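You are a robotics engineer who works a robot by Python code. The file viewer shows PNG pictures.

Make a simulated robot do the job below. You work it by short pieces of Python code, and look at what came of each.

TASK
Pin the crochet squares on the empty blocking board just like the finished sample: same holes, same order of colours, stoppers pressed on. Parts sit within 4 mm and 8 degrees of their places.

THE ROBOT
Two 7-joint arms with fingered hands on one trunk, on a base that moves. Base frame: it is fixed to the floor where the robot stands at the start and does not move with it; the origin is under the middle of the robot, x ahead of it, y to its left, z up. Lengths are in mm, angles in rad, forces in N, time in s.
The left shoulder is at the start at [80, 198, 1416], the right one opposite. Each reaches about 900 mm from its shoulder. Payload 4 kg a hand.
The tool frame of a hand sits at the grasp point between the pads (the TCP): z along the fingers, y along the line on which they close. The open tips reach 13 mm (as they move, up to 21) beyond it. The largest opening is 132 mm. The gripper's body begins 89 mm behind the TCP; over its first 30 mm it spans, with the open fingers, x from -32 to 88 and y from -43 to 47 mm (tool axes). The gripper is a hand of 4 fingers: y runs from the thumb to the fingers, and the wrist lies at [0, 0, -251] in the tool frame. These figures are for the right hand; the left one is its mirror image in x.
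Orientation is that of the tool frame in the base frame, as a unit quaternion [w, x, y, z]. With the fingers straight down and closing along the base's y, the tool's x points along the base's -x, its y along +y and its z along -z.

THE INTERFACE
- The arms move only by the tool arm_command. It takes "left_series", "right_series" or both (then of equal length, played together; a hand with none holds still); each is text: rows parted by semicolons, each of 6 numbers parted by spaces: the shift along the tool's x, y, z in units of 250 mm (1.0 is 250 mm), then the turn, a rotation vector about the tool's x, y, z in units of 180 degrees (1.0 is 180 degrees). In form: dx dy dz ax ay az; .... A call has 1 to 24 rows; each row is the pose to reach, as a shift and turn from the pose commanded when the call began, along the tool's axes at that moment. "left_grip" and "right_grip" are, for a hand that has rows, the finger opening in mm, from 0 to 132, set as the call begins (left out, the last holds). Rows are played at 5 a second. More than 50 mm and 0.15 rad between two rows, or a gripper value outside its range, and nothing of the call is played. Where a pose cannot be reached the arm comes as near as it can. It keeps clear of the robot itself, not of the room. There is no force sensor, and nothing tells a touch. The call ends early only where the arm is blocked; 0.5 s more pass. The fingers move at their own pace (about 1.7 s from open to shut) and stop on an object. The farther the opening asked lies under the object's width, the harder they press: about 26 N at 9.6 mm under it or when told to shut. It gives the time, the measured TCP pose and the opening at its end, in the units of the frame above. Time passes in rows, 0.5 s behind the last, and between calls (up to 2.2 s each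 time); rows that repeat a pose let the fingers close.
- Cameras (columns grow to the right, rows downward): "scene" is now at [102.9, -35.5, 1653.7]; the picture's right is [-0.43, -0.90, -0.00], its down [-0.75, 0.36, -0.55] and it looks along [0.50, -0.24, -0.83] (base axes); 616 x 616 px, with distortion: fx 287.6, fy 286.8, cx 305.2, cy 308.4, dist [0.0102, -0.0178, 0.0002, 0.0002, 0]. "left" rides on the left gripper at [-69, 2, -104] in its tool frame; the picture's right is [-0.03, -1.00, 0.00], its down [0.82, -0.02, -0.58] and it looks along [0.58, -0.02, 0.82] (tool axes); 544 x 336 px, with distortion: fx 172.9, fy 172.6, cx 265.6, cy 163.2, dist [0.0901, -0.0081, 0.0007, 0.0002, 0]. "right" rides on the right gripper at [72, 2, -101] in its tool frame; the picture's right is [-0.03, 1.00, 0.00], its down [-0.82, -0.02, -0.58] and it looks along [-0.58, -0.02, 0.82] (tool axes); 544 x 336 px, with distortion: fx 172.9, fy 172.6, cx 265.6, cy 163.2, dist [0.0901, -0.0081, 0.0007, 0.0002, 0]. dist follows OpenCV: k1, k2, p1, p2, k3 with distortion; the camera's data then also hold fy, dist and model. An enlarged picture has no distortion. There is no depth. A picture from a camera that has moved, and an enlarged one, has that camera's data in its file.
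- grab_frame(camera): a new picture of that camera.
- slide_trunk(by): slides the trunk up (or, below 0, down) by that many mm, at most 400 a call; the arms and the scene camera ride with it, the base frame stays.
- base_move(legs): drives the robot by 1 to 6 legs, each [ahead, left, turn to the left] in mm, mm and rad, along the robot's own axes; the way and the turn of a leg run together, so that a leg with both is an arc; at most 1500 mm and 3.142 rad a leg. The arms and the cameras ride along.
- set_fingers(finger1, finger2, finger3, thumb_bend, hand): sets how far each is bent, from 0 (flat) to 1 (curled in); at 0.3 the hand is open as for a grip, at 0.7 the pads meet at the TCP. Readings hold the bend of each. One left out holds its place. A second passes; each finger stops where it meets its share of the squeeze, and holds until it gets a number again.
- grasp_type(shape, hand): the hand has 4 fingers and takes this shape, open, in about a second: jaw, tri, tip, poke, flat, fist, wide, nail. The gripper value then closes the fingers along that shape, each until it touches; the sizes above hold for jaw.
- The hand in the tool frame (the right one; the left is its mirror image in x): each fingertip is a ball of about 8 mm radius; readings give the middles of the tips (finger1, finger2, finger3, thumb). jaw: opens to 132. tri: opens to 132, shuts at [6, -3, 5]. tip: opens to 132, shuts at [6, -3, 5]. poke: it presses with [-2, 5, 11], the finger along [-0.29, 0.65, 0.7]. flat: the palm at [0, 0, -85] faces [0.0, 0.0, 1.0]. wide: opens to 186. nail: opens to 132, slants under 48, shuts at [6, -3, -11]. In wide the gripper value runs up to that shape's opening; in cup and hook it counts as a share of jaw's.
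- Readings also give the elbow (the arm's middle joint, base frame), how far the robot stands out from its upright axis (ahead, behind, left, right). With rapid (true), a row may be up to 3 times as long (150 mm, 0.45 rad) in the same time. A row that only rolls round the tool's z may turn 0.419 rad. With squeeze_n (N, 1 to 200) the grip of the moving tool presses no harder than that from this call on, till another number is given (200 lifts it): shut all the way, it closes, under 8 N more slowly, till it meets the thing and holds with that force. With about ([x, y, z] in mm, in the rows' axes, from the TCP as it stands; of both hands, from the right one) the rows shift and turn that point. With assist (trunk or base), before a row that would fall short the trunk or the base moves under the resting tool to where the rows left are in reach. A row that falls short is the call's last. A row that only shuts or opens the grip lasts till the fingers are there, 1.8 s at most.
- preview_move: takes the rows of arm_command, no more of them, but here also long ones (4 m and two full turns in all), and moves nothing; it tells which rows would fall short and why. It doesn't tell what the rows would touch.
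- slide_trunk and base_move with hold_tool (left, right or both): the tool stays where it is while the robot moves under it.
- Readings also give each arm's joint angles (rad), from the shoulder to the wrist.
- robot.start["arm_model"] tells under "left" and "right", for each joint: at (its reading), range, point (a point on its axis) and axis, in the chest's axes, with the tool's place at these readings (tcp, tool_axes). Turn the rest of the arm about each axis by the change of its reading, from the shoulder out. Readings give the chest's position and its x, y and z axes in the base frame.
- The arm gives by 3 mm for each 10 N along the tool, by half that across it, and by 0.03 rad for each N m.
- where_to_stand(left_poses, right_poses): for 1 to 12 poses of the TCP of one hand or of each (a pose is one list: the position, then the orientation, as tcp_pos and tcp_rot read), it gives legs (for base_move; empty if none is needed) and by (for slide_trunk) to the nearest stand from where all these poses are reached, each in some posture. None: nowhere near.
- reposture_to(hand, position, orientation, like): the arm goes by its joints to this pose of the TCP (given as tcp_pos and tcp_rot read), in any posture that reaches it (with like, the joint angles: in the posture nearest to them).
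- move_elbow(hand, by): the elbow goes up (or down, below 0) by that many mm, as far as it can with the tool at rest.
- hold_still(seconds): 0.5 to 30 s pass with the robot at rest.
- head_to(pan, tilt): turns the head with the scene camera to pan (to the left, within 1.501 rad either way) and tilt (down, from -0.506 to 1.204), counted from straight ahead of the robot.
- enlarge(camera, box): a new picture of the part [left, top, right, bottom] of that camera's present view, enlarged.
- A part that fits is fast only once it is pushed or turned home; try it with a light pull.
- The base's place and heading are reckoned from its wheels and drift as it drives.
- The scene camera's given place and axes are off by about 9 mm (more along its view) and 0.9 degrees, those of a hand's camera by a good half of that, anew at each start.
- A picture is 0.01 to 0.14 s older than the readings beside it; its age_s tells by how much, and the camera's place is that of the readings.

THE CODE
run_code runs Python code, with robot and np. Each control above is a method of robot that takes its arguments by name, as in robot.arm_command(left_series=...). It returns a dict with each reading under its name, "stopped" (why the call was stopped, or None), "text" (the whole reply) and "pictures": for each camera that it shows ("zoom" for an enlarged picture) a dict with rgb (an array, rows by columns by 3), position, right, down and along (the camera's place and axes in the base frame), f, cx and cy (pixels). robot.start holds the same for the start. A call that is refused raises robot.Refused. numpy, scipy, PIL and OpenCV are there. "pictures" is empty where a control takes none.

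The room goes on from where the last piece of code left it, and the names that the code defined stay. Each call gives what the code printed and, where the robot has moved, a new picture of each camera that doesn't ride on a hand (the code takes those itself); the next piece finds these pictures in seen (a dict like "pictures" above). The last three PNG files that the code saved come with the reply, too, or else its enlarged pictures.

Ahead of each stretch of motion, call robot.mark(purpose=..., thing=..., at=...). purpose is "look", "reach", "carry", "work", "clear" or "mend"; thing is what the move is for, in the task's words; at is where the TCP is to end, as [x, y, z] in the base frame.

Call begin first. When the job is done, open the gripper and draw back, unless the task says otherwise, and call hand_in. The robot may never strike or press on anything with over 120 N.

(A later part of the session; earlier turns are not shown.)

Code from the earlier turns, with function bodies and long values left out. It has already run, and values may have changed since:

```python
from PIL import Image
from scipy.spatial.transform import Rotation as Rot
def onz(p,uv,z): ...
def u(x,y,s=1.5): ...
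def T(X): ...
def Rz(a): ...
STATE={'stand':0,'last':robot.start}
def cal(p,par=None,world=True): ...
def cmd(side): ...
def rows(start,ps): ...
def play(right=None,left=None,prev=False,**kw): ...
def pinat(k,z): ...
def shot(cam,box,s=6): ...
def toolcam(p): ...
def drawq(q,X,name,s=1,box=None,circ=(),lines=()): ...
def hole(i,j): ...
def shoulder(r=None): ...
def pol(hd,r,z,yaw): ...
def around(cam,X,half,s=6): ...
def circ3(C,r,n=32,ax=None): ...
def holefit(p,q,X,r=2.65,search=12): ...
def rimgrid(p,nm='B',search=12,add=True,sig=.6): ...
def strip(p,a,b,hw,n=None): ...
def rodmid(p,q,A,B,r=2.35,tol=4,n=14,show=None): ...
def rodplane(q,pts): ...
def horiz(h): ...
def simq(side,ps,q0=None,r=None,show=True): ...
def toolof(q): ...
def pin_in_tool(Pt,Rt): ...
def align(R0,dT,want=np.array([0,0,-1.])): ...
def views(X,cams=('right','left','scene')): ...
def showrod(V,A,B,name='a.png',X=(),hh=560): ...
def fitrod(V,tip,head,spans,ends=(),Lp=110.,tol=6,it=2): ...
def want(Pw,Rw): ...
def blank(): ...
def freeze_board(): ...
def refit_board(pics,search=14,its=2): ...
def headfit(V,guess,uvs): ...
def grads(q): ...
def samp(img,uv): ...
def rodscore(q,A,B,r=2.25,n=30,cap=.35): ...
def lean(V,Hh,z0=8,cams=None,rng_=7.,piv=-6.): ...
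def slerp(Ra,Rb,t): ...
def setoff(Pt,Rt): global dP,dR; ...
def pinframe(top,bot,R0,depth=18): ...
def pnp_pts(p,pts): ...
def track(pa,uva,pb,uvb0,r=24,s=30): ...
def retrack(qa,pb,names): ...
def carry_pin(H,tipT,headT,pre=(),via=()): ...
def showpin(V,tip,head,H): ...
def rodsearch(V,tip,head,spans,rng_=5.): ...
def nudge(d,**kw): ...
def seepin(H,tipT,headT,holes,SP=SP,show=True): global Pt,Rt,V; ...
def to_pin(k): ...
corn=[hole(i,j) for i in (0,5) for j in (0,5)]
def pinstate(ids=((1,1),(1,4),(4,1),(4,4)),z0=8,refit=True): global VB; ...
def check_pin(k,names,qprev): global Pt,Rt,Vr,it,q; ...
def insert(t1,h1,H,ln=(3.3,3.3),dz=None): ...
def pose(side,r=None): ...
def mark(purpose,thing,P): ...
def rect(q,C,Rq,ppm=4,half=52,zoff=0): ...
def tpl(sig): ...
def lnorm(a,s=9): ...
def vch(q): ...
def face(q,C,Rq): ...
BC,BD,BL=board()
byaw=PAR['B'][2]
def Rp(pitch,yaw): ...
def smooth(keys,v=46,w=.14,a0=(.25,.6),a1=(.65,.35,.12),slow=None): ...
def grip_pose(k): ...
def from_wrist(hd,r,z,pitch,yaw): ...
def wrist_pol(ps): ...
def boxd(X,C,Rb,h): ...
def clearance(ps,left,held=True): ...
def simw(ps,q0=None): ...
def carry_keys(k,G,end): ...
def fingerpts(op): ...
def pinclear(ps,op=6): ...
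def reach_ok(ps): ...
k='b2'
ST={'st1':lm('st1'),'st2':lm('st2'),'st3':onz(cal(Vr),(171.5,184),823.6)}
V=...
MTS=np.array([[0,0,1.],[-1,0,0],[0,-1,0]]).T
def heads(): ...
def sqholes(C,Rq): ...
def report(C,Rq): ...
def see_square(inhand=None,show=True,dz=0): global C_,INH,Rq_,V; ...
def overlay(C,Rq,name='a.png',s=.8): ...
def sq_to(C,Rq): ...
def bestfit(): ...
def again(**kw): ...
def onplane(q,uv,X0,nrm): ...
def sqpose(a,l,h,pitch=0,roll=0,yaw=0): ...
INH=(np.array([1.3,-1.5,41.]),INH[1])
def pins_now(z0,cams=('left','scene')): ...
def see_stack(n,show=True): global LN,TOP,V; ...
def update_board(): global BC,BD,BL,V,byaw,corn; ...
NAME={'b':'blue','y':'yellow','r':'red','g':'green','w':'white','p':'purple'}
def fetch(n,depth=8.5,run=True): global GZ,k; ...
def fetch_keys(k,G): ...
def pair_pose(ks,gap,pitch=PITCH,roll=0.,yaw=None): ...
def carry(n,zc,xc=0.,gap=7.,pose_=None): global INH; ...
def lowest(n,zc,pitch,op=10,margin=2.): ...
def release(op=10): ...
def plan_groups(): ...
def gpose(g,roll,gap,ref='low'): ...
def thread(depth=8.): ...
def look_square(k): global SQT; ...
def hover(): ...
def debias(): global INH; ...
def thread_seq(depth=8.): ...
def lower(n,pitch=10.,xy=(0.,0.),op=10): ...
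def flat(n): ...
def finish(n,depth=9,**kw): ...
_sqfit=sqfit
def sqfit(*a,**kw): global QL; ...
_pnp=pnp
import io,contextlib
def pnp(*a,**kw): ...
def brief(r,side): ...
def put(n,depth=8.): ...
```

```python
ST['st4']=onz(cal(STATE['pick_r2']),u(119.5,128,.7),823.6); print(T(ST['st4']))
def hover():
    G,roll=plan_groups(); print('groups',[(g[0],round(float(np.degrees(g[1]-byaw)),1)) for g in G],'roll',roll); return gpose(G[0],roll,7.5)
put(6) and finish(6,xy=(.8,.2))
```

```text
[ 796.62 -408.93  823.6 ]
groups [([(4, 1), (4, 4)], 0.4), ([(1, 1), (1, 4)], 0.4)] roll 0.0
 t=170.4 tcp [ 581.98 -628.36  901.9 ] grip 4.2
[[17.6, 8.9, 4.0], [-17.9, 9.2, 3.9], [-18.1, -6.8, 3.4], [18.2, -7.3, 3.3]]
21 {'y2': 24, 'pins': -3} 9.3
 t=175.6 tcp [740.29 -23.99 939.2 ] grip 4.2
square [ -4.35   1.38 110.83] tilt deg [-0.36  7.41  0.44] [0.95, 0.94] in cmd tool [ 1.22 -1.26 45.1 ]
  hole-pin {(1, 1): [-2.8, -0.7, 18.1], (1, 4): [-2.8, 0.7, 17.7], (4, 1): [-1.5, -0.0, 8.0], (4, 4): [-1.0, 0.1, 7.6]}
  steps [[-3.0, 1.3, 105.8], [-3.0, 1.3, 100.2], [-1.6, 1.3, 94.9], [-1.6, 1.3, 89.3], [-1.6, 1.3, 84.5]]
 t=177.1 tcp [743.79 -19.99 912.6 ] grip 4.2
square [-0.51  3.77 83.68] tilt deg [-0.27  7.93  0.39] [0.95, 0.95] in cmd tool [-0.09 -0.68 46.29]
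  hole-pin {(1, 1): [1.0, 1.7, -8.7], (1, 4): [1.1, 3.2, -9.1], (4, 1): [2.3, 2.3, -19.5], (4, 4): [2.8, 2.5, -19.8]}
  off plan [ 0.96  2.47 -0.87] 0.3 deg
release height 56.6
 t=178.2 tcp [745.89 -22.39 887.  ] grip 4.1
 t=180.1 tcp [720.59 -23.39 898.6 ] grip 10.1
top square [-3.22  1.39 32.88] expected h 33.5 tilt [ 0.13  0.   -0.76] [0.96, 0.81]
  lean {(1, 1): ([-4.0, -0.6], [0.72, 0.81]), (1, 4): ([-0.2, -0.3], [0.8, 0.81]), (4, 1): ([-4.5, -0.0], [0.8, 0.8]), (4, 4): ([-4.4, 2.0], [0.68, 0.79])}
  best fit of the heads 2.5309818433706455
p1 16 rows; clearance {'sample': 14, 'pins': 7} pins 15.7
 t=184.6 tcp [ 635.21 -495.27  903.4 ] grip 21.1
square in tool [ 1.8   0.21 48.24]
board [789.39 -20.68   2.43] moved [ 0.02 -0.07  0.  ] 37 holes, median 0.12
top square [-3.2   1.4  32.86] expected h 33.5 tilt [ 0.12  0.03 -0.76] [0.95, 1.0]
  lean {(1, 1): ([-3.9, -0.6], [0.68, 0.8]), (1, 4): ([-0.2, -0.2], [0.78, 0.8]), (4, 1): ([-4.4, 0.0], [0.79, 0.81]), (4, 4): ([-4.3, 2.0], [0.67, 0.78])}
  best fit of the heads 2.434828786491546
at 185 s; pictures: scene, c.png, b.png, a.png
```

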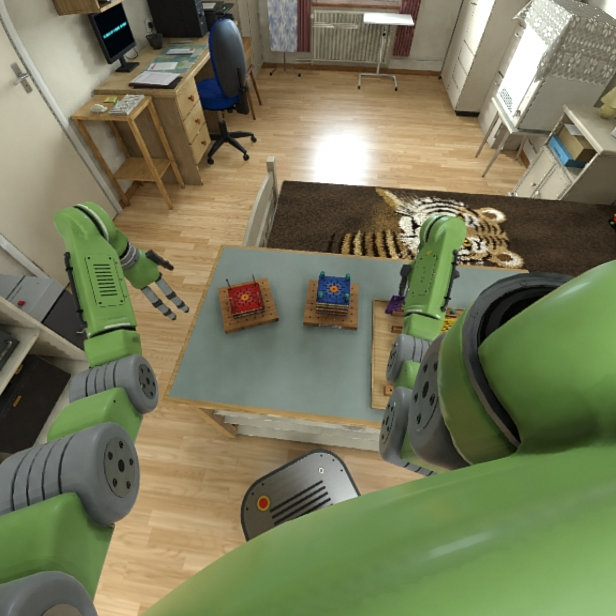

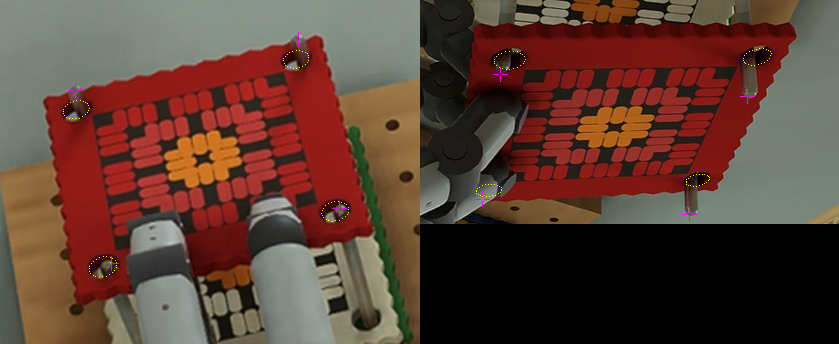

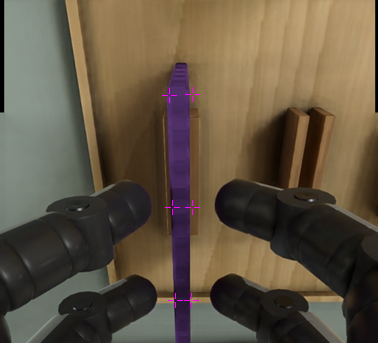

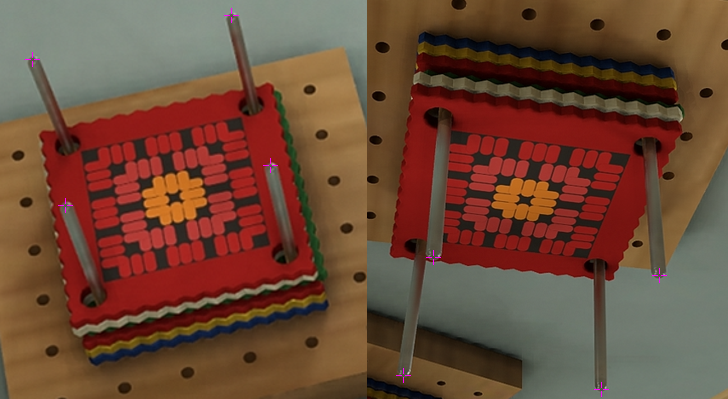

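```python
def flat(n):
    C,Rq=TOP; return abs(C[2]-BC[2]-(5.96*n-2.85))<1.2 and Rq[2,2]>np.cos(np.radians(1.5))
def debias():
    global INH
    c=INH[0].copy(); c[0]+=.5; c[1]=.4*c[1]+.6*-1.3; c[2]+=.2; INH=(c,INH[1])
SQT[2]-=1
put(7) and finish(7,xy=(1.2,0))
```

```text
groups [([(4, 1), (4, 4)], -0.8), ([(1, 1), (1, 4)], -2.0)] roll 0.0
 t=185.9 tcp [ 635.01 -495.27  903.2 ] grip 2.9
[[18.3, 9.0, 5.0], [-18.5, 9.1, 4.3], [-17.5, -7.6, 5.2], [17.9, -8.3, 5.0]]
19 {'pins': -3} 5.8
 t=190.4 tcp [738.69 -18.19 939.6 ] grip 3.2
square [ -4.15   1.13 109.98] tilt deg [ 0.02  8.43 -1.26] [0.95, 0.9] in cmd tool [ 4.9  -0.51 46.2 ]
  hole-pin {(1, 1): [-1.1, 2.5, 17.8], (1, 4): [-3.1, 2.3, 17.7], (4, 1): [-1.4, 0.2, 6.3], (4, 4): [0.2, -1.7, 6.2]}
  steps [[-3.6, 1.5, 105.8], [-3.6, 1.5, 100.2], [-2.3, -1.1, 97.0], [-2.0, -1.8, 94.9], [-2.0, -1.8, 89.3], [-2.0, -1.8, 84.5]]
 t=191.9 tcp [741.69 -18.59 913.3 ] grip 3.2
square [-1.26 -0.43 84.56] tilt deg [ 0.16  8.06 -2.02] [0.95, 0.9] in cmd tool [ 4.02 -1.09 47.1 ]
  hole-pin {(1, 1): [1.2, 1.5, -8.0], (1, 4): [0.3, 1.2, -7.9], (4, 1): [1.0, -1.8, -18.9], (4, 4): [3.6, -3.7, -18.9]}
  off plan [0.69 1.4  0.02] 0.1 deg
release height 61.8
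 t=192.9 tcp [744.59 -19.49 891.3 ] grip 3.2
 t=195.0 tcp [719.89 -19.09 902.3 ] grip 9.0
top square [-3.28  0.16 38.76] expected h 39.6 tilt [ 0.09  0.04 -0.02] [0.97, 0.85]
  lean {(1, 1): ([-1.3, -0.9], [0.69, 0.68]), (1, 4): ([-1.2, -0.3], [0.73, 0.63]), (4, 1): ([-4.4, 0.2], [0.79, 0.8]), (4, 4): ([-4.3, -0.1], [0.64, 0.78])}
  best fit of the heads 1.7390877882589137
y2 19 rows; clearance {'sample': 15, 'pins': 9} pins 15.8
 t=199.9 tcp [ 523.79 -601.65  901.8 ] grip 20.1
square in tool [ 0.91 -0.91 46.35]
board [789.41 -20.62   2.46] moved [0.02 0.07 0.03] 35 holes, median 0.10
top square [-3.27  0.16 38.73] expected h 39.6 tilt [ 0.1   0.06 -0.05] [0.98, 1.0]
  lean {(1, 1): ([-1.4, -0.8], [0.66, 0.67]), (1, 4): ([-1.2, -0.3], [0.69, 0.68]), (4, 1): ([-4.6, 0.1], [0.79, 0.79]), (4, 4): ([-4.3, -0.1], [0.63, 0.77])}
  best fit of the heads 1.745393718966596
at 200 s; pictures: scene, c.png, b.png, a.png
```

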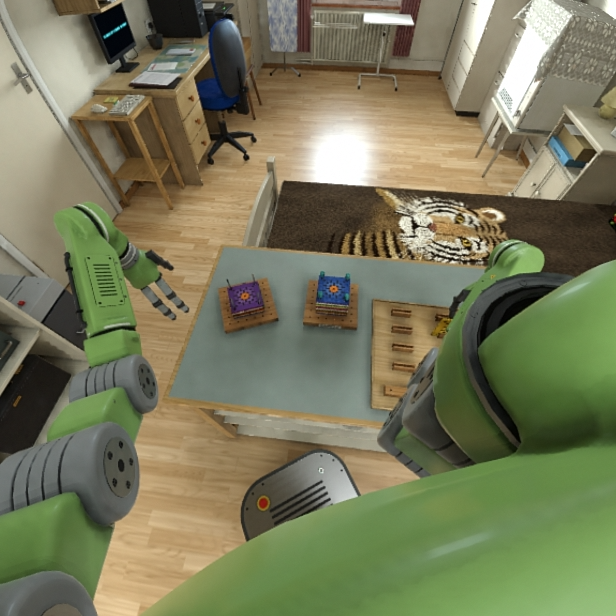

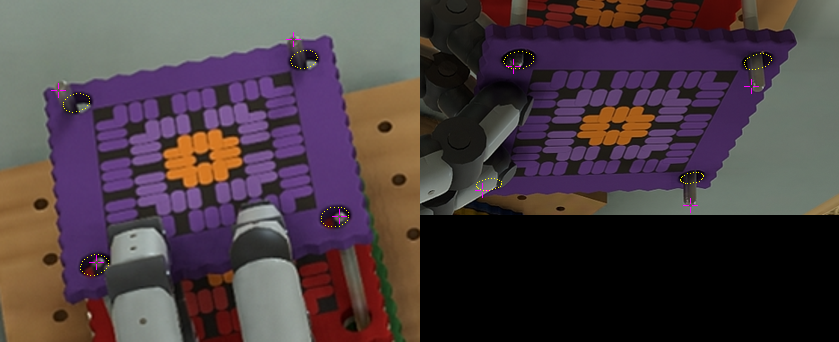

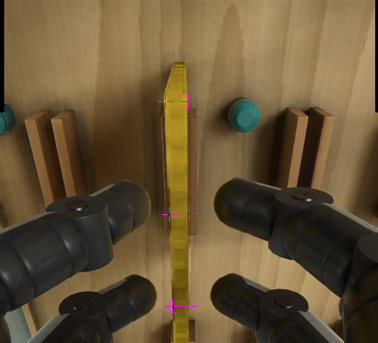

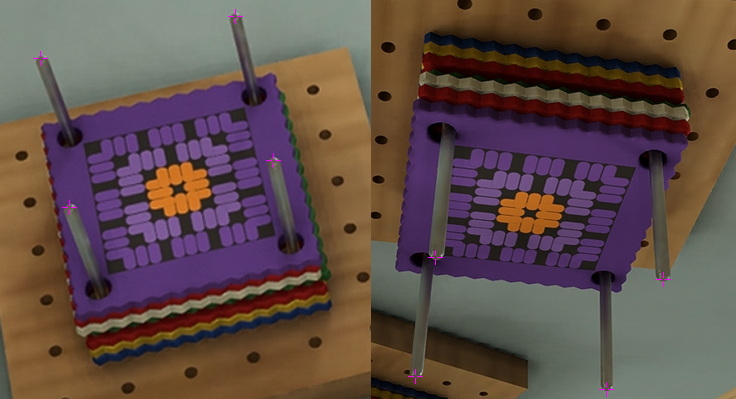

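```python
def flat(n):
    C,Rq=TOP; return abs(C[2]-BC[2]-(5.9*n-2.55))<1.2 and Rq[2,2]>np.cos(np.radians(1.5))
put(8) and finish(8,xy=(1.2,0))
```

```text
groups [([(4, 1), (4, 4)], -0.1), ([(1, 1), (1, 4)], -0.1)] roll 0.0
 t=201.3 tcp [ 523.99 -601.75  901.6 ] grip 3.5
[[17.6, 8.1, 4.8], [-17.5, 7.8, 4.8], [-18.7, -8.4, 4.2], [18.1, -7.6, 4.0]]
21 {'pins': -3} 7.5
 t=206.5 tcp [740.79 -21.89 935.3 ] grip 3.2
square [ -5.98  -2.   108.84] tilt deg [-0.    8.18 -0.49] [0.13, 0.91] in cmd tool [ 5.69  0.84 43.71]
  hole-pin {(1, 1): [-5.0, -0.9, 16.4], (1, 4): [-4.5, -1.3, 16.4], (4, 1): [-2.5, -2.5, 5.3], (4, 4): [-2.2, -2.2, 5.3]}
CHECK hover
at 206 s; pictures: scene, a.png
```

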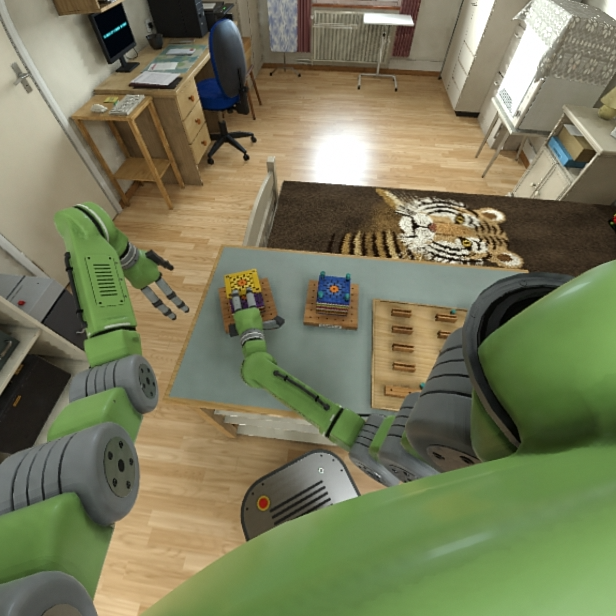

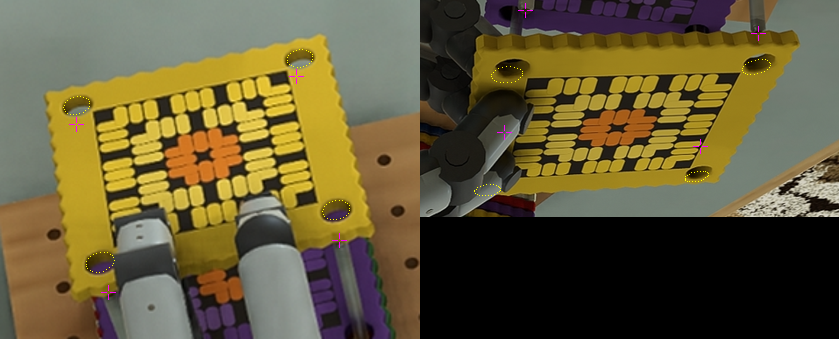

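```python
def views(X,cams=('right','left','scene')):
    out={}
    for c in cams:
        p=around(c,X,{'right':10,'left':8,'scene':8}[c])
        with contextlib.redirect_stdout(io.StringIO()): res=rimgrid(p,search={'right':16,'left':11,'scene':7}[c],add=False)
        if len(res)<6: print('  only',len(res),'holes in',c)
        out[c]=pnp(p,res=res)
    return out
def see_square(inhand=None,show=True,dz=0):
    global V,C_,Rq_,INH,QL
    P,Rm=pose('right'); X=corn+[hole(i,j)+[0,0,max(P[2]-BC[2],95)+5] for i in (0,5) for j in (0,5)]
    V=views(X,('left','scene')); c,m=inhand or (np.array([-1.5,0,41.5]),MTS); bst=None
    for dz in (0,2,-2,4,-4):
        o=sqfit([V['left'],V['scene']],P+Rm@c+[0,0,dz],Rm@m,prior=(4,4,2,.03,.03,.03),coarse=4.5)
        if bst is None or min(o[2])>min(bst[2]): bst=o
        if min(o[2])>.8: break
    C_,Rq_,QL,sd=bst; C_=C_-[0,0,.15]; Pc,Rc=cmd('right'); INH=(Rc.T@(C_-Pc),Rc.T@Rq_)
    print('square',Rz(-byaw)@(C_-BC),'tilt deg',np.degrees(Rot.from_matrix(Rz(-byaw)@Rq_).as_rotvec()),QL,'in cmd tool',INH[0]); report(C_,Rq_)
    if show: overlay(C_,Rq_)
INH=(np.array([3.5,-1.3,45.5]),INH[1]); again()
```

```text
square [ -4.72  -1.92 107.27] tilt deg [ 0.02  7.89 -0.55] [0.94, 0.91] in cmd tool [ 5.6   2.24 45.16]
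  hole-pin {(1, 1): [-3.8, -0.8, 14.7], (1, 4): [-3.2, -1.2, 14.6], (4, 1): [-1.3, -2.4, 4.0], (4, 4): [-0.8, -2.1, 3.9]}
at 206 s; pictures: a.png
```

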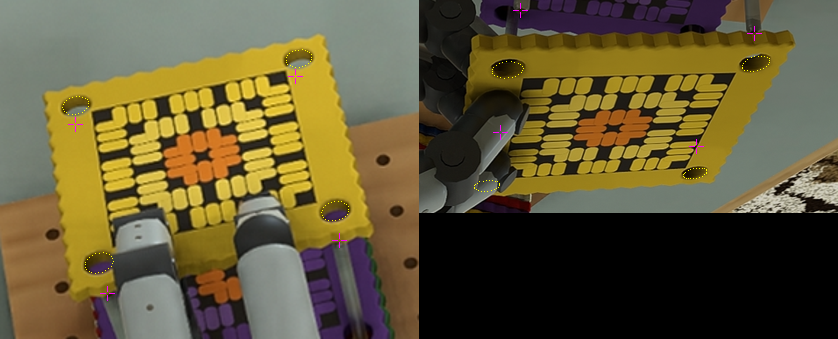

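```python
INH=(np.array([4.8,0,45.3]),INH[1]); G,roll=plan_groups(); tg=sq_to(*gpose(G[0],roll,3.2)); mark('work','yellow square',tg[0]); r=play([tg]); again(show=False)
def put2(n,depth=8.,skip=1):
    seq=thread_seq(depth)[skip:]; last=seq[-1]; ps=[sq_to(*s) for s in seq]; mark('work',NAME[k[0]]+' square',ps[-1][0]); play(ps); again(); Image.open('a.png').save('c.png')
    e=np.degrees(Rot.from_matrix(last[1].T@Rq_).magnitude()); print('  off plan',C_-last[0],round(e,1),'deg')
    if min(QL)<.7 or abs(C_[2]-last[0][2])>2.2 or e>1.8: print('CHECK threading'); return False
    return True
err=np.linalg.norm((C_-gpose(G[0],roll,3.2)[0])[:2]); print(err)
put2(8,skip=1 if err<1.2 else 0) and finish(8,xy=(1.2,0))
```

```text
t=207.0 tcp [741.59 -20.59 933.4 ] grip 3.2
square [ -3.6   -0.6  105.54] tilt deg [-0.24  7.59 -0.05] [0.94, 0.91] in cmd tool [ 5.46  1.05 45.49]
  hole-pin {(1, 1): [-2.3, 0.2, 12.9], (1, 4): [-2.5, -0.2, 12.5], (4, 1): [0.2, -0.8, 2.6], (4, 4): [-0.0, -0.5, 2.3]}
0.6639420766974803
 t=208.3 tcp [744.59 -19.19 914.8 ] grip 3.2
square [-0.2   0.89 87.12] tilt deg [-0.08  8.09 -0.04] [0.94, 0.91] in cmd tool [ 3.94 -1.64 46.15]
  hole-pin {(1, 1): [1.1, 1.7, -5.3], (1, 4): [1.0, 1.3, -5.4], (4, 1): [3.6, 0.7, -16.3], (4, 4): [3.3, 1.0, -16.4]}
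  off plan [0.95 1.56 2.58] 0.1 deg
CHECK threading
at 208 s; pictures: scene, a.png, c.png
```

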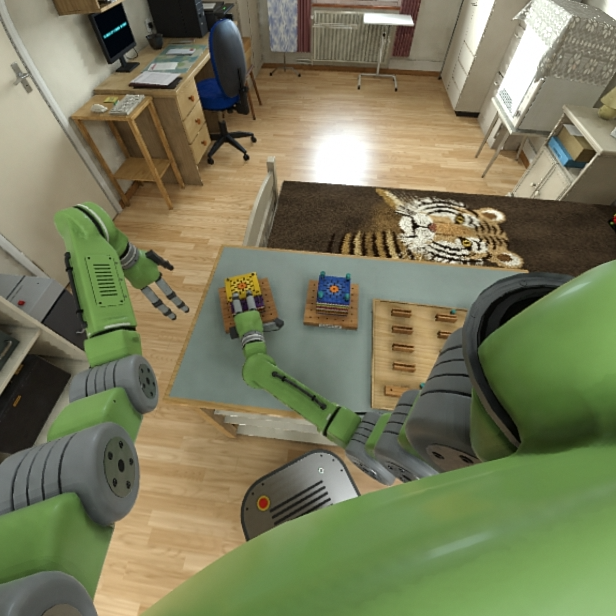

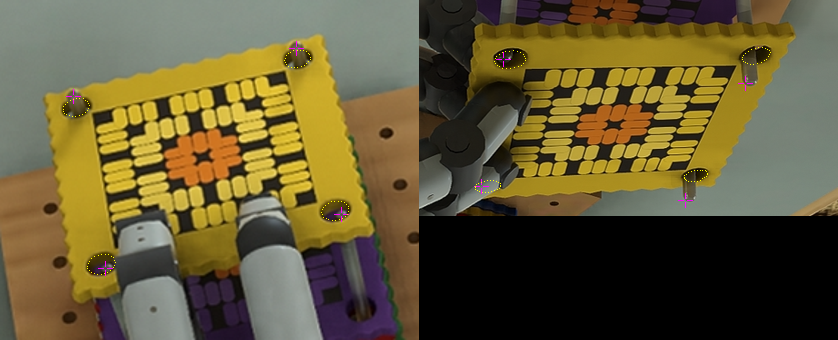

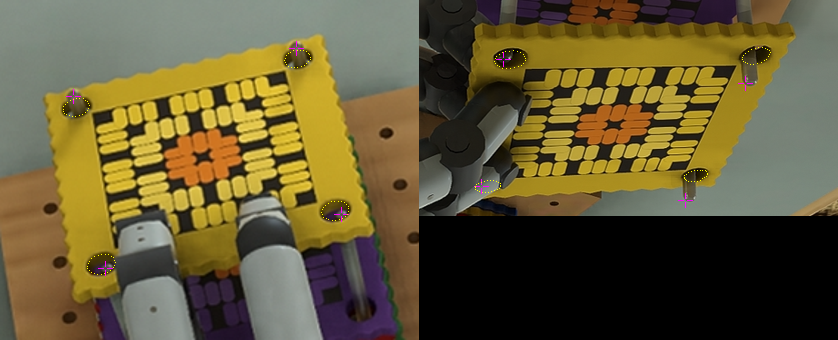

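```python
finish(8,xy=(1.,0))
```

```text
release height 68.9
 t=209.1 tcp [746.39 -20.09 898.8 ] grip 3.2
 t=211.0 tcp [722.99 -23.89 908.6 ] grip 8.4
top square [-3.69 -0.98 44.69] expected h 45.6 tilt [0.09 0.11 0.37] [1.0, 0.81]
  lean {(1, 1): ([-1.6, -0.3], [0.68, 0.77]), (1, 4): ([-3.8, -0.1], [0.7, 0.74]), (4, 1): ([-4.5, 1.2], [0.79, 0.79]), (4, 4): ([-4.4, -0.4], [0.68, 0.76])}
  best fit of the heads 1.524246794151573
g3 22 rows; clearance {'w3': 23, 'sample': 15, 'pins': 13} pins 14.4
 t=216.4 tcp [ 358.97 -687.43  903.8 ] grip 20.2
square in tool [ 0.56  1.62 46.9 ]
board [789.39 -20.61   2.45] moved [-0.02  0.   -0.01] 34 holes, median 0.10
top square [-3.65 -0.97 44.61] expected h 45.6 tilt [0.16 0.11 0.39] [1.0, 1.0]
  lean {(1, 1): ([-1.5, -0.3], [0.67, 0.77]), (1, 4): ([-4.1, -0.2], [0.73, 0.77]), (4, 1): ([-4.5, 1.2], [0.78, 0.79]), (4, 4): ([-4.4, -0.4], [0.69, 0.75])}
  best fit of the heads 1.5878674365033396
at 216 s; pictures: scene, b.png, a.png
```

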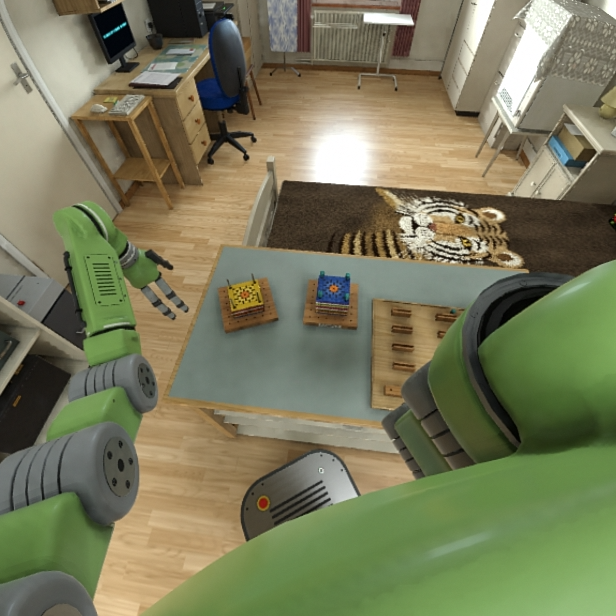

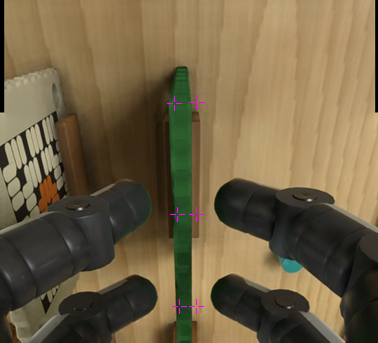

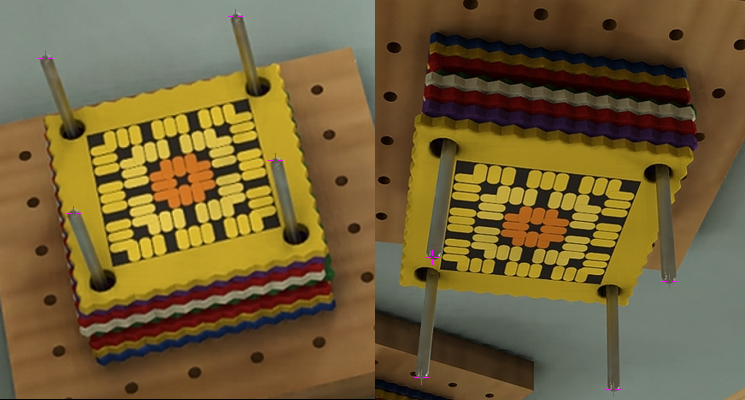

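```python
def debias():
    global INH
    c=INH[0].copy(); c[0]=.6*(c[0]+.2)+.4*(SQT[0]+2.2); c[1]=.3*c[1]+.7*-1.2; c[2]+=.4; INH=(c,INH[1])
def put(n,depth=8.):
    tgt=hover()
    if not carry(n,SQT[2]-1,SQT[0],pose_=tgt): return False
    if min(QL)<.75 or np.linalg.norm(C_-tgt[0])>5.5 or abs(INH[0][0]-SQT[0]-2)>2.6: print('CHECK hover'); return False
    debias(); last=thread_seq(depth)[-1]; thread(depth); Image.open('a.png').save('c.png')
    e=np.degrees(Rot.from_matrix(last[1].T@Rq_).magnitude()); print('  off plan',C_-last[0],round(e,1),'deg')
    if min(QL)<.7 or abs(C_[2]-last[0][2])>2.8 or e>1.8: print('CHECK threading'); return False
    return True
def flat(n):
    C,Rq=TOP; return abs(C[2]-BC[2]-(5.85*n-2.2))<1.3 and Rq[2,2]>np.cos(np.radians(1.5))
put(9) and finish(9,xy=(1.,.6))
```

```text
groups [([(4, 1), (4, 4)], 0.6), ([(1, 1), (1, 4)], 1.2)] roll 0.0
 t=218.0 tcp [ 359.07 -687.63  903.7 ] grip 1.9
[[18.5, 8.8, 4.5], [-18.3, 8.3, 3.5], [-17.6, -7.7, 5.1], [17.9, -7.4, 5.1]]
24 {'pins': -3} 7.9
 t=223.9 tcp [741.59 -20.39 937.7 ] grip 1.9
square [ -2.15   2.57 108.94] tilt deg [0.85 7.9  0.42] [0.94, 0.91] in cmd tool [ 0.7   0.24 47.42]
  hole-pin {(1, 1): [-0.5, 2.6, 15.7], (1, 4): [1.6, 2.5, 16.9], (4, 1): [1.9, 1.7, 5.0], (4, 4): [1.3, 3.4, 6.2]}
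  steps [[-3.7, -0.0, 105.8], [-3.7, -0.0, 100.2], [-2.7, 0.6, 94.9], [-2.7, 0.6, 89.3], [-2.7, 0.6, 84.5]]
 t=225.3 tcp [741.59 -23.19 913.6 ] grip 1.9
square [-3.41  0.09 84.14] tilt deg [0.17 7.71 0.87] [0.95, 0.91] in cmd tool [ 2.1  -0.27 47.15]
  hole-pin {(1, 1): [-1.4, -0.2, -8.8], (1, 4): [-0.0, -0.3, -8.4], (4, 1): [1.0, -0.5, -19.2], (4, 4): [-0.3, 1.1, -18.9]}
  off plan [-0.7  -0.52 -0.4 ] 0.5 deg
release height 73.9
 t=226.2 tcp [746.39 -22.19 904.9 ] grip 1.9
 t=228.1 tcp [721.19 -22.39 915.2 ] grip 8.0
top square [-3.69  0.63 50.58] expected h 51.7 tilt [0.06 0.03 0.42] [1.0, 0.8]
  lean {(1, 1): ([-1.3, -0.6], [0.65, 0.74]), (1, 4): ([-3.5, 0.4], [0.79, 0.58]), (4, 1): ([-3.8, -0.1], [0.8, 0.8]), (4, 4): ([-4.3, -0.3], [0.64, 0.75])}
  best fit of the heads 1.3002297641282419
w3 22 rows; clearance {'p3': 23, 'sample': 14, 'pins': 15} pins 18.4
 t=233.6 tcp [ 415.27 -710.54  900.  ] grip 20.2
square in tool [ 0.68  0.45 44.35]
board [789.35 -20.65   2.46] moved [-0.04 -0.03  0.01] 31 holes, median 0.08
top square [-3.65  0.62 50.54] expected h 51.7 tilt [0.11 0.01 0.44] [1.0, 1.0]
  lean {(1, 1): ([-1.2, -0.7], [0.67, 0.73]), (1, 4): ([-3.4, -0.2], [0.72, 0.74]), (4, 1): ([-3.8, -0.1], [0.8, 0.79]), (4, 4): ([-4.2, -0.3], [0.65, 0.76])}
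  best fit of the heads 1.3262787188922247
at 234 s; pictures: scene, c.png, b.png, a.png
```

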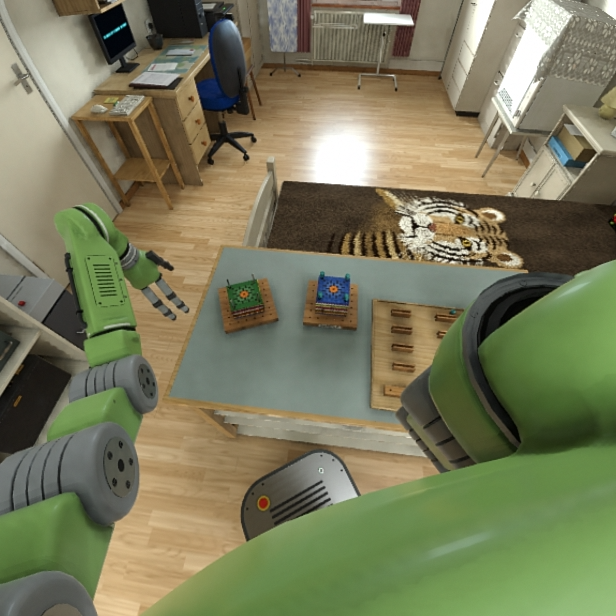

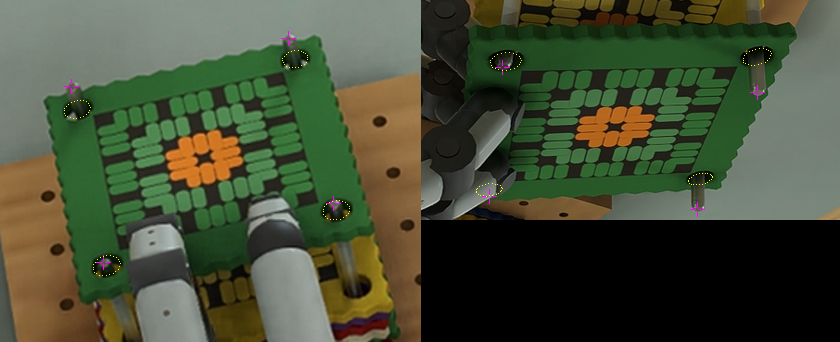

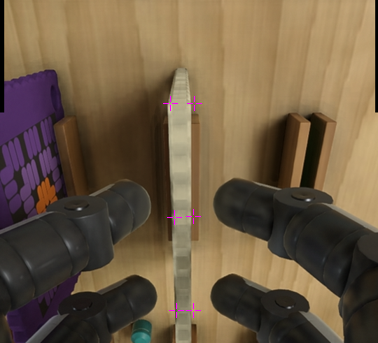

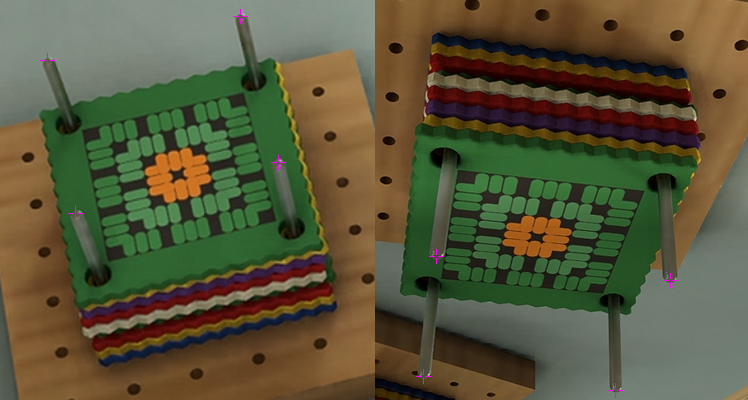

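```python
if put(10):
    lower(10,xy=(4.4,0)); again(show=False); LN=pins_now(85); release(); see_stack(10)
```

```text
groups [([(4, 1), (4, 4)], 0.6), ([(1, 1), (1, 4)], 0.9)] roll 0.0
 t=234.9 tcp [ 416.17 -711.74  900.3 ] grip 2.1
[[18.2, 9.6, 4.4], [-18.4, 9.3, 5.2], [-17.8, -8.6, 5.3], [17.7, -8.3, 4.9]]
24 {'pins': -3} 8.0
 t=240.8 tcp [741.59 -19.59 939.6 ] grip 1.0
square [ -3.94   2.92 111.42] tilt deg [0.03 7.53 1.14] [0.93, 0.92] in cmd tool [-0.15 -1.93 42.32]
  hole-pin {(1, 1): [-2.0, 2.8, 18.5], (1, 4): [-1.4, 2.3, 18.6], (4, 1): [-0.1, 3.7, 8.3], (4, 4): [-1.2, 4.0, 8.4]}
CHECK hover
at 241 s; pictures: scene, a.png
```

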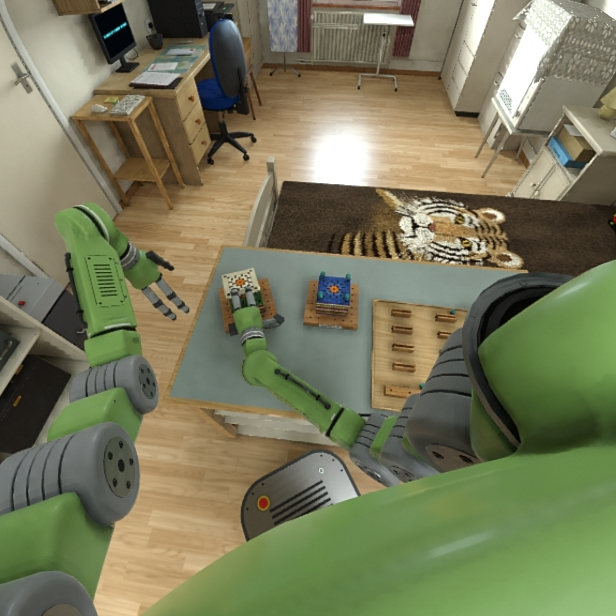

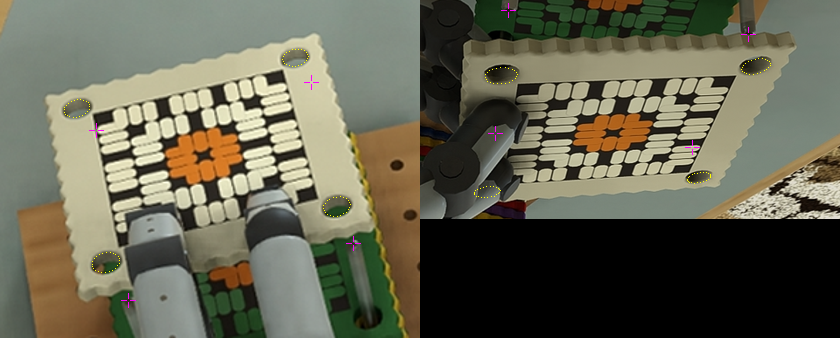

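```python
def lineup(n,depth=8.):
    global INH
    c=INH[0].copy(); c[0]=.7*c[0]+.3*(SQT[0]+2.2); c[1]=.5*c[1]-.5; INH=(c,INH[1])
    G,roll=plan_groups(); a=gpose(G[0],roll,3.4); tg=sq_to(*a); mark('work',NAME[k[0]]+' square',tg[0]); play([tg]); again(show=False)
    err=np.linalg.norm((C_-a[0])[:2]); c=INH[0].copy(); c[1]=.5*c[1]-.6; INH=(c,INH[1]); return put2(n,depth,skip=1 if err<1.2 else 0)
if lineup(10):
    lower(10,xy=(4.4,0)); again(show=False); LN=pins_now(85); release(); see_stack(10)
```

```text
t=241.5 tcp [744.09 -23.29 935.5 ] grip 1.0
square [ -1.69  -0.39 107.11] tilt deg [-0.47  7.72  0.62] [0.93, 0.91] in cmd tool [ 0.54 -1.98 43.81]
  hole-pin {(1, 1): [-0.1, -0.2, 14.7], (1, 4): [1.2, -0.6, 14.1], (4, 1): [1.8, 0.0, 4.2], (4, 4): [1.4, 0.3, 3.6]}
 t=242.9 tcp [744.99 -24.79 912.4 ] grip 1.0
square [-0.86 -1.23 83.52] tilt deg [0.14 8.12 0.65] [0.93, 0.92] in cmd tool [ 1.98 -0.78 45.32]
  hole-pin {(1, 1): [0.7, -1.0, -9.1], (1, 4): [2.0, -1.5, -8.8], (4, 1): [2.6, -0.7, -20.1], (4, 4): [2.2, -0.5, -19.8]}
  off plan [ 1.44 -1.36 -1.03] 0.3 deg
release height 81.9
 t=243.7 tcp [750.09 -21.49 912.6 ] grip 1.0
square [ 3.99  0.61 82.46] tilt deg [0.22 9.91 0.15] [0.93, 0.9] in cmd tool [ 1.38 -1.21 44.82]
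  hole-pin {(1, 1): [5.3, 1.2, -8.9], (1, 4): [7.3, 0.7, -8.6], (4, 1): [6.8, 0.8, -22.4], (4, 4): [7.1, 1.1, -22.0]}
  lean {(1, 1): ([7.0, 0.3], [0.45, 0.72]), (1, 4): ([6.4, -3.5], [0.5, 0.79]), (4, 1): ([2.1, 0.1], [0.76, 0.73]), (4, 4): ([1.7, 0.6], [0.82, 0.67])}
 t=245.6 tcp [726.09 -23.79 923.3 ] grip 9.9
top square [-0.82  0.22 56.39] expected h 57.8 tilt [0.16 0.11 0.62] [1.0, 0.75]
  lean {(1, 1): ([-0.2, -0.3], [0.65, 0.79]), (1, 4): ([-0.3, -0.2], [0.67, 0.78]), (4, 1): ([-0.1, -0.2], [0.77, 0.75]), (4, 4): ([-1.0, -0.2], [0.76, 0.69])}
  best fit of the heads 0.4340099498543523
at 246 s; pictures: scene, c.png, a.png
```

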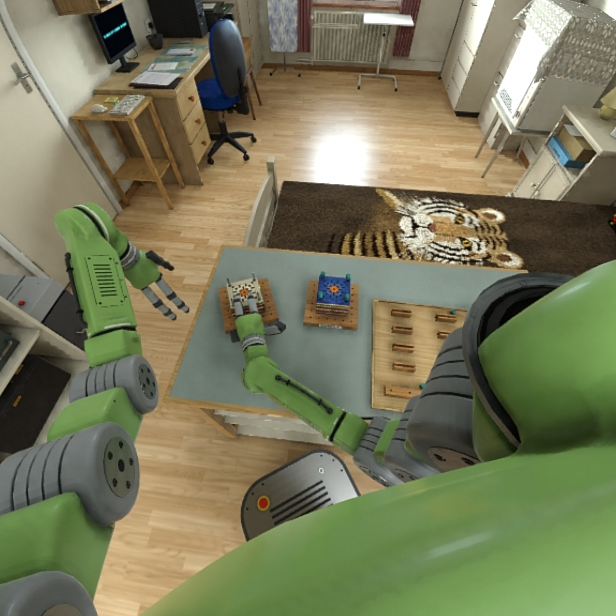

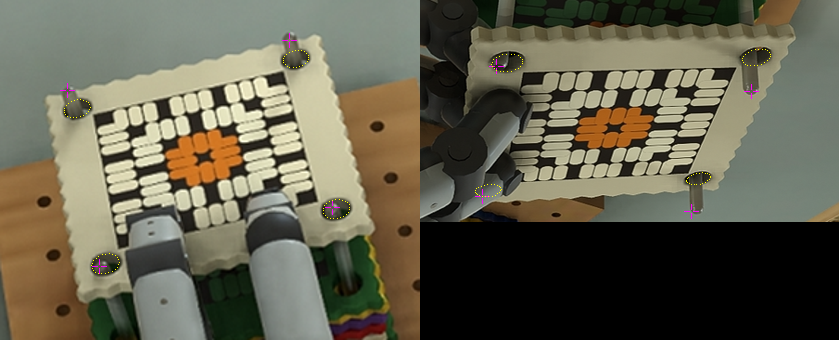

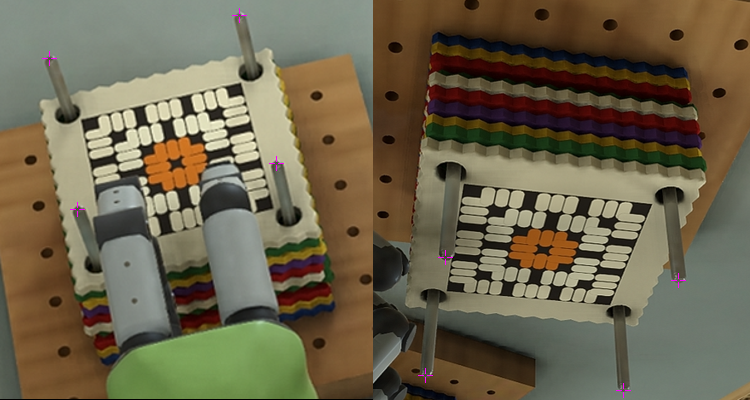

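```python
def lowest(n,zc,pitch,op=10,margin=2.,fwd=1.5):
    g=max((op+16)/2-8,0); J=np.array([[8+g,5],[24.5+g*.9,-7-g*.2],[38+g*.5,-39],[33,-89]]); rad=[8.3,8.6,10,11]; p=np.radians(pitch); need=0
    for i in range(3):
        for t in np.linspace(0,1,12):
            y,z=J[i]+(J[i+1]-J[i])*t; rr=rad[i]+(rad[i+1]-rad[i])*t+margin; back=(zc-z)*np.cos(p)+y*np.sin(p); down=y*np.cos(p)-(zc-z)*np.sin(p)
            for edge,top in ((49+fwd,5.94*(n-1)),(85-2,0),(999,-20)):
                dx=max(back-edge,0)
                if dx<rr: need=max(need,top+down+np.sqrt(rr*rr-dx*dx))
    return need
for n_,fw in ((11,3),(12,0),(12,2.5)):
    for zc in (45,46.5,48): print(n_,fw,zc,[ (p,round(float(95-(lowest(n_,zc,p,op,.5,fw)+39*np.sin(np.radians(p))-3)),1)) for op in (0,8) for p in (6,9,12)])
if fetch(11,7.5): update_board(); see_stack(10,show=False)
```

```text
11 3 45 [(6, 6.8), (9, 7.9), (12, 9.1), (6, 3.7), (9, 5.1), (12, 6.7)]
11 3 46.5 [(6, 7.5), (9, 8.9), (12, 10.3), (6, 4.6), (9, 6.4), (12, 8.3)]
11 3 48 [(6, 8.5), (9, 10.2), (12, 12.0), (6, 6.0), (9, 8.0), (12, 9.8)]
12 0 45 [(6, 2.2), (9, 3.8), (12, 5.5), (6, -0.3), (9, 1.7), (12, 3.3)]
12 0 46.5 [(6, 3.7), (9, 5.6), (12, 7.1), (6, 1.5), (9, 3.3), (12, 4.9)]
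12 0 48 [(6, 5.6), (9, 7.3), (12, 8.8), (6, 3.2), (9, 4.9), (12, 6.4)]
12 2.5 45 [(6, 1.0), (9, 2.2), (12, 3.5), (6, -2.0), (9, -0.5), (12, 1.2)]
12 2.5 46.5 [(6, 1.8), (9, 3.2), (12, 4.8), (6, -1.0), (9, 1.0), (12, 2.8)]
12 2.5 48 [(6, 2.9), (9, 4.8), (12, 6.5), (6, 0.6), (9, 2.6), (12, 4.3)]
p3 22 rows; clearance {'b3': 24, 'sample': 14, 'pins': 10} pins 17.9
 t=251.4 tcp [ 475.86 -734.45  904.2 ] grip 20.5
square in tool [-0.36  1.88 47.26]
board [789.27 -20.54   2.49] moved [-0.09  0.11  0.03] 33 holes, median 0.04
top square [-0.82  0.24 56.41] expected h 57.8 tilt [0.14 0.13 0.62] [0.99, 1.0]
  lean {(1, 1): ([-0.2, -0.3], [0.69, 0.8]), (1, 4): ([-0.1, -0.4], [0.78, 0.78]), (4, 1): ([-0.1, -0.1], [0.77, 0.77]), (4, 4): ([0.7, -0.0], [0.75, 0.63])}
  best fit of the heads 0.42399748648867364
at 251 s; pictures: scene, b.png
```

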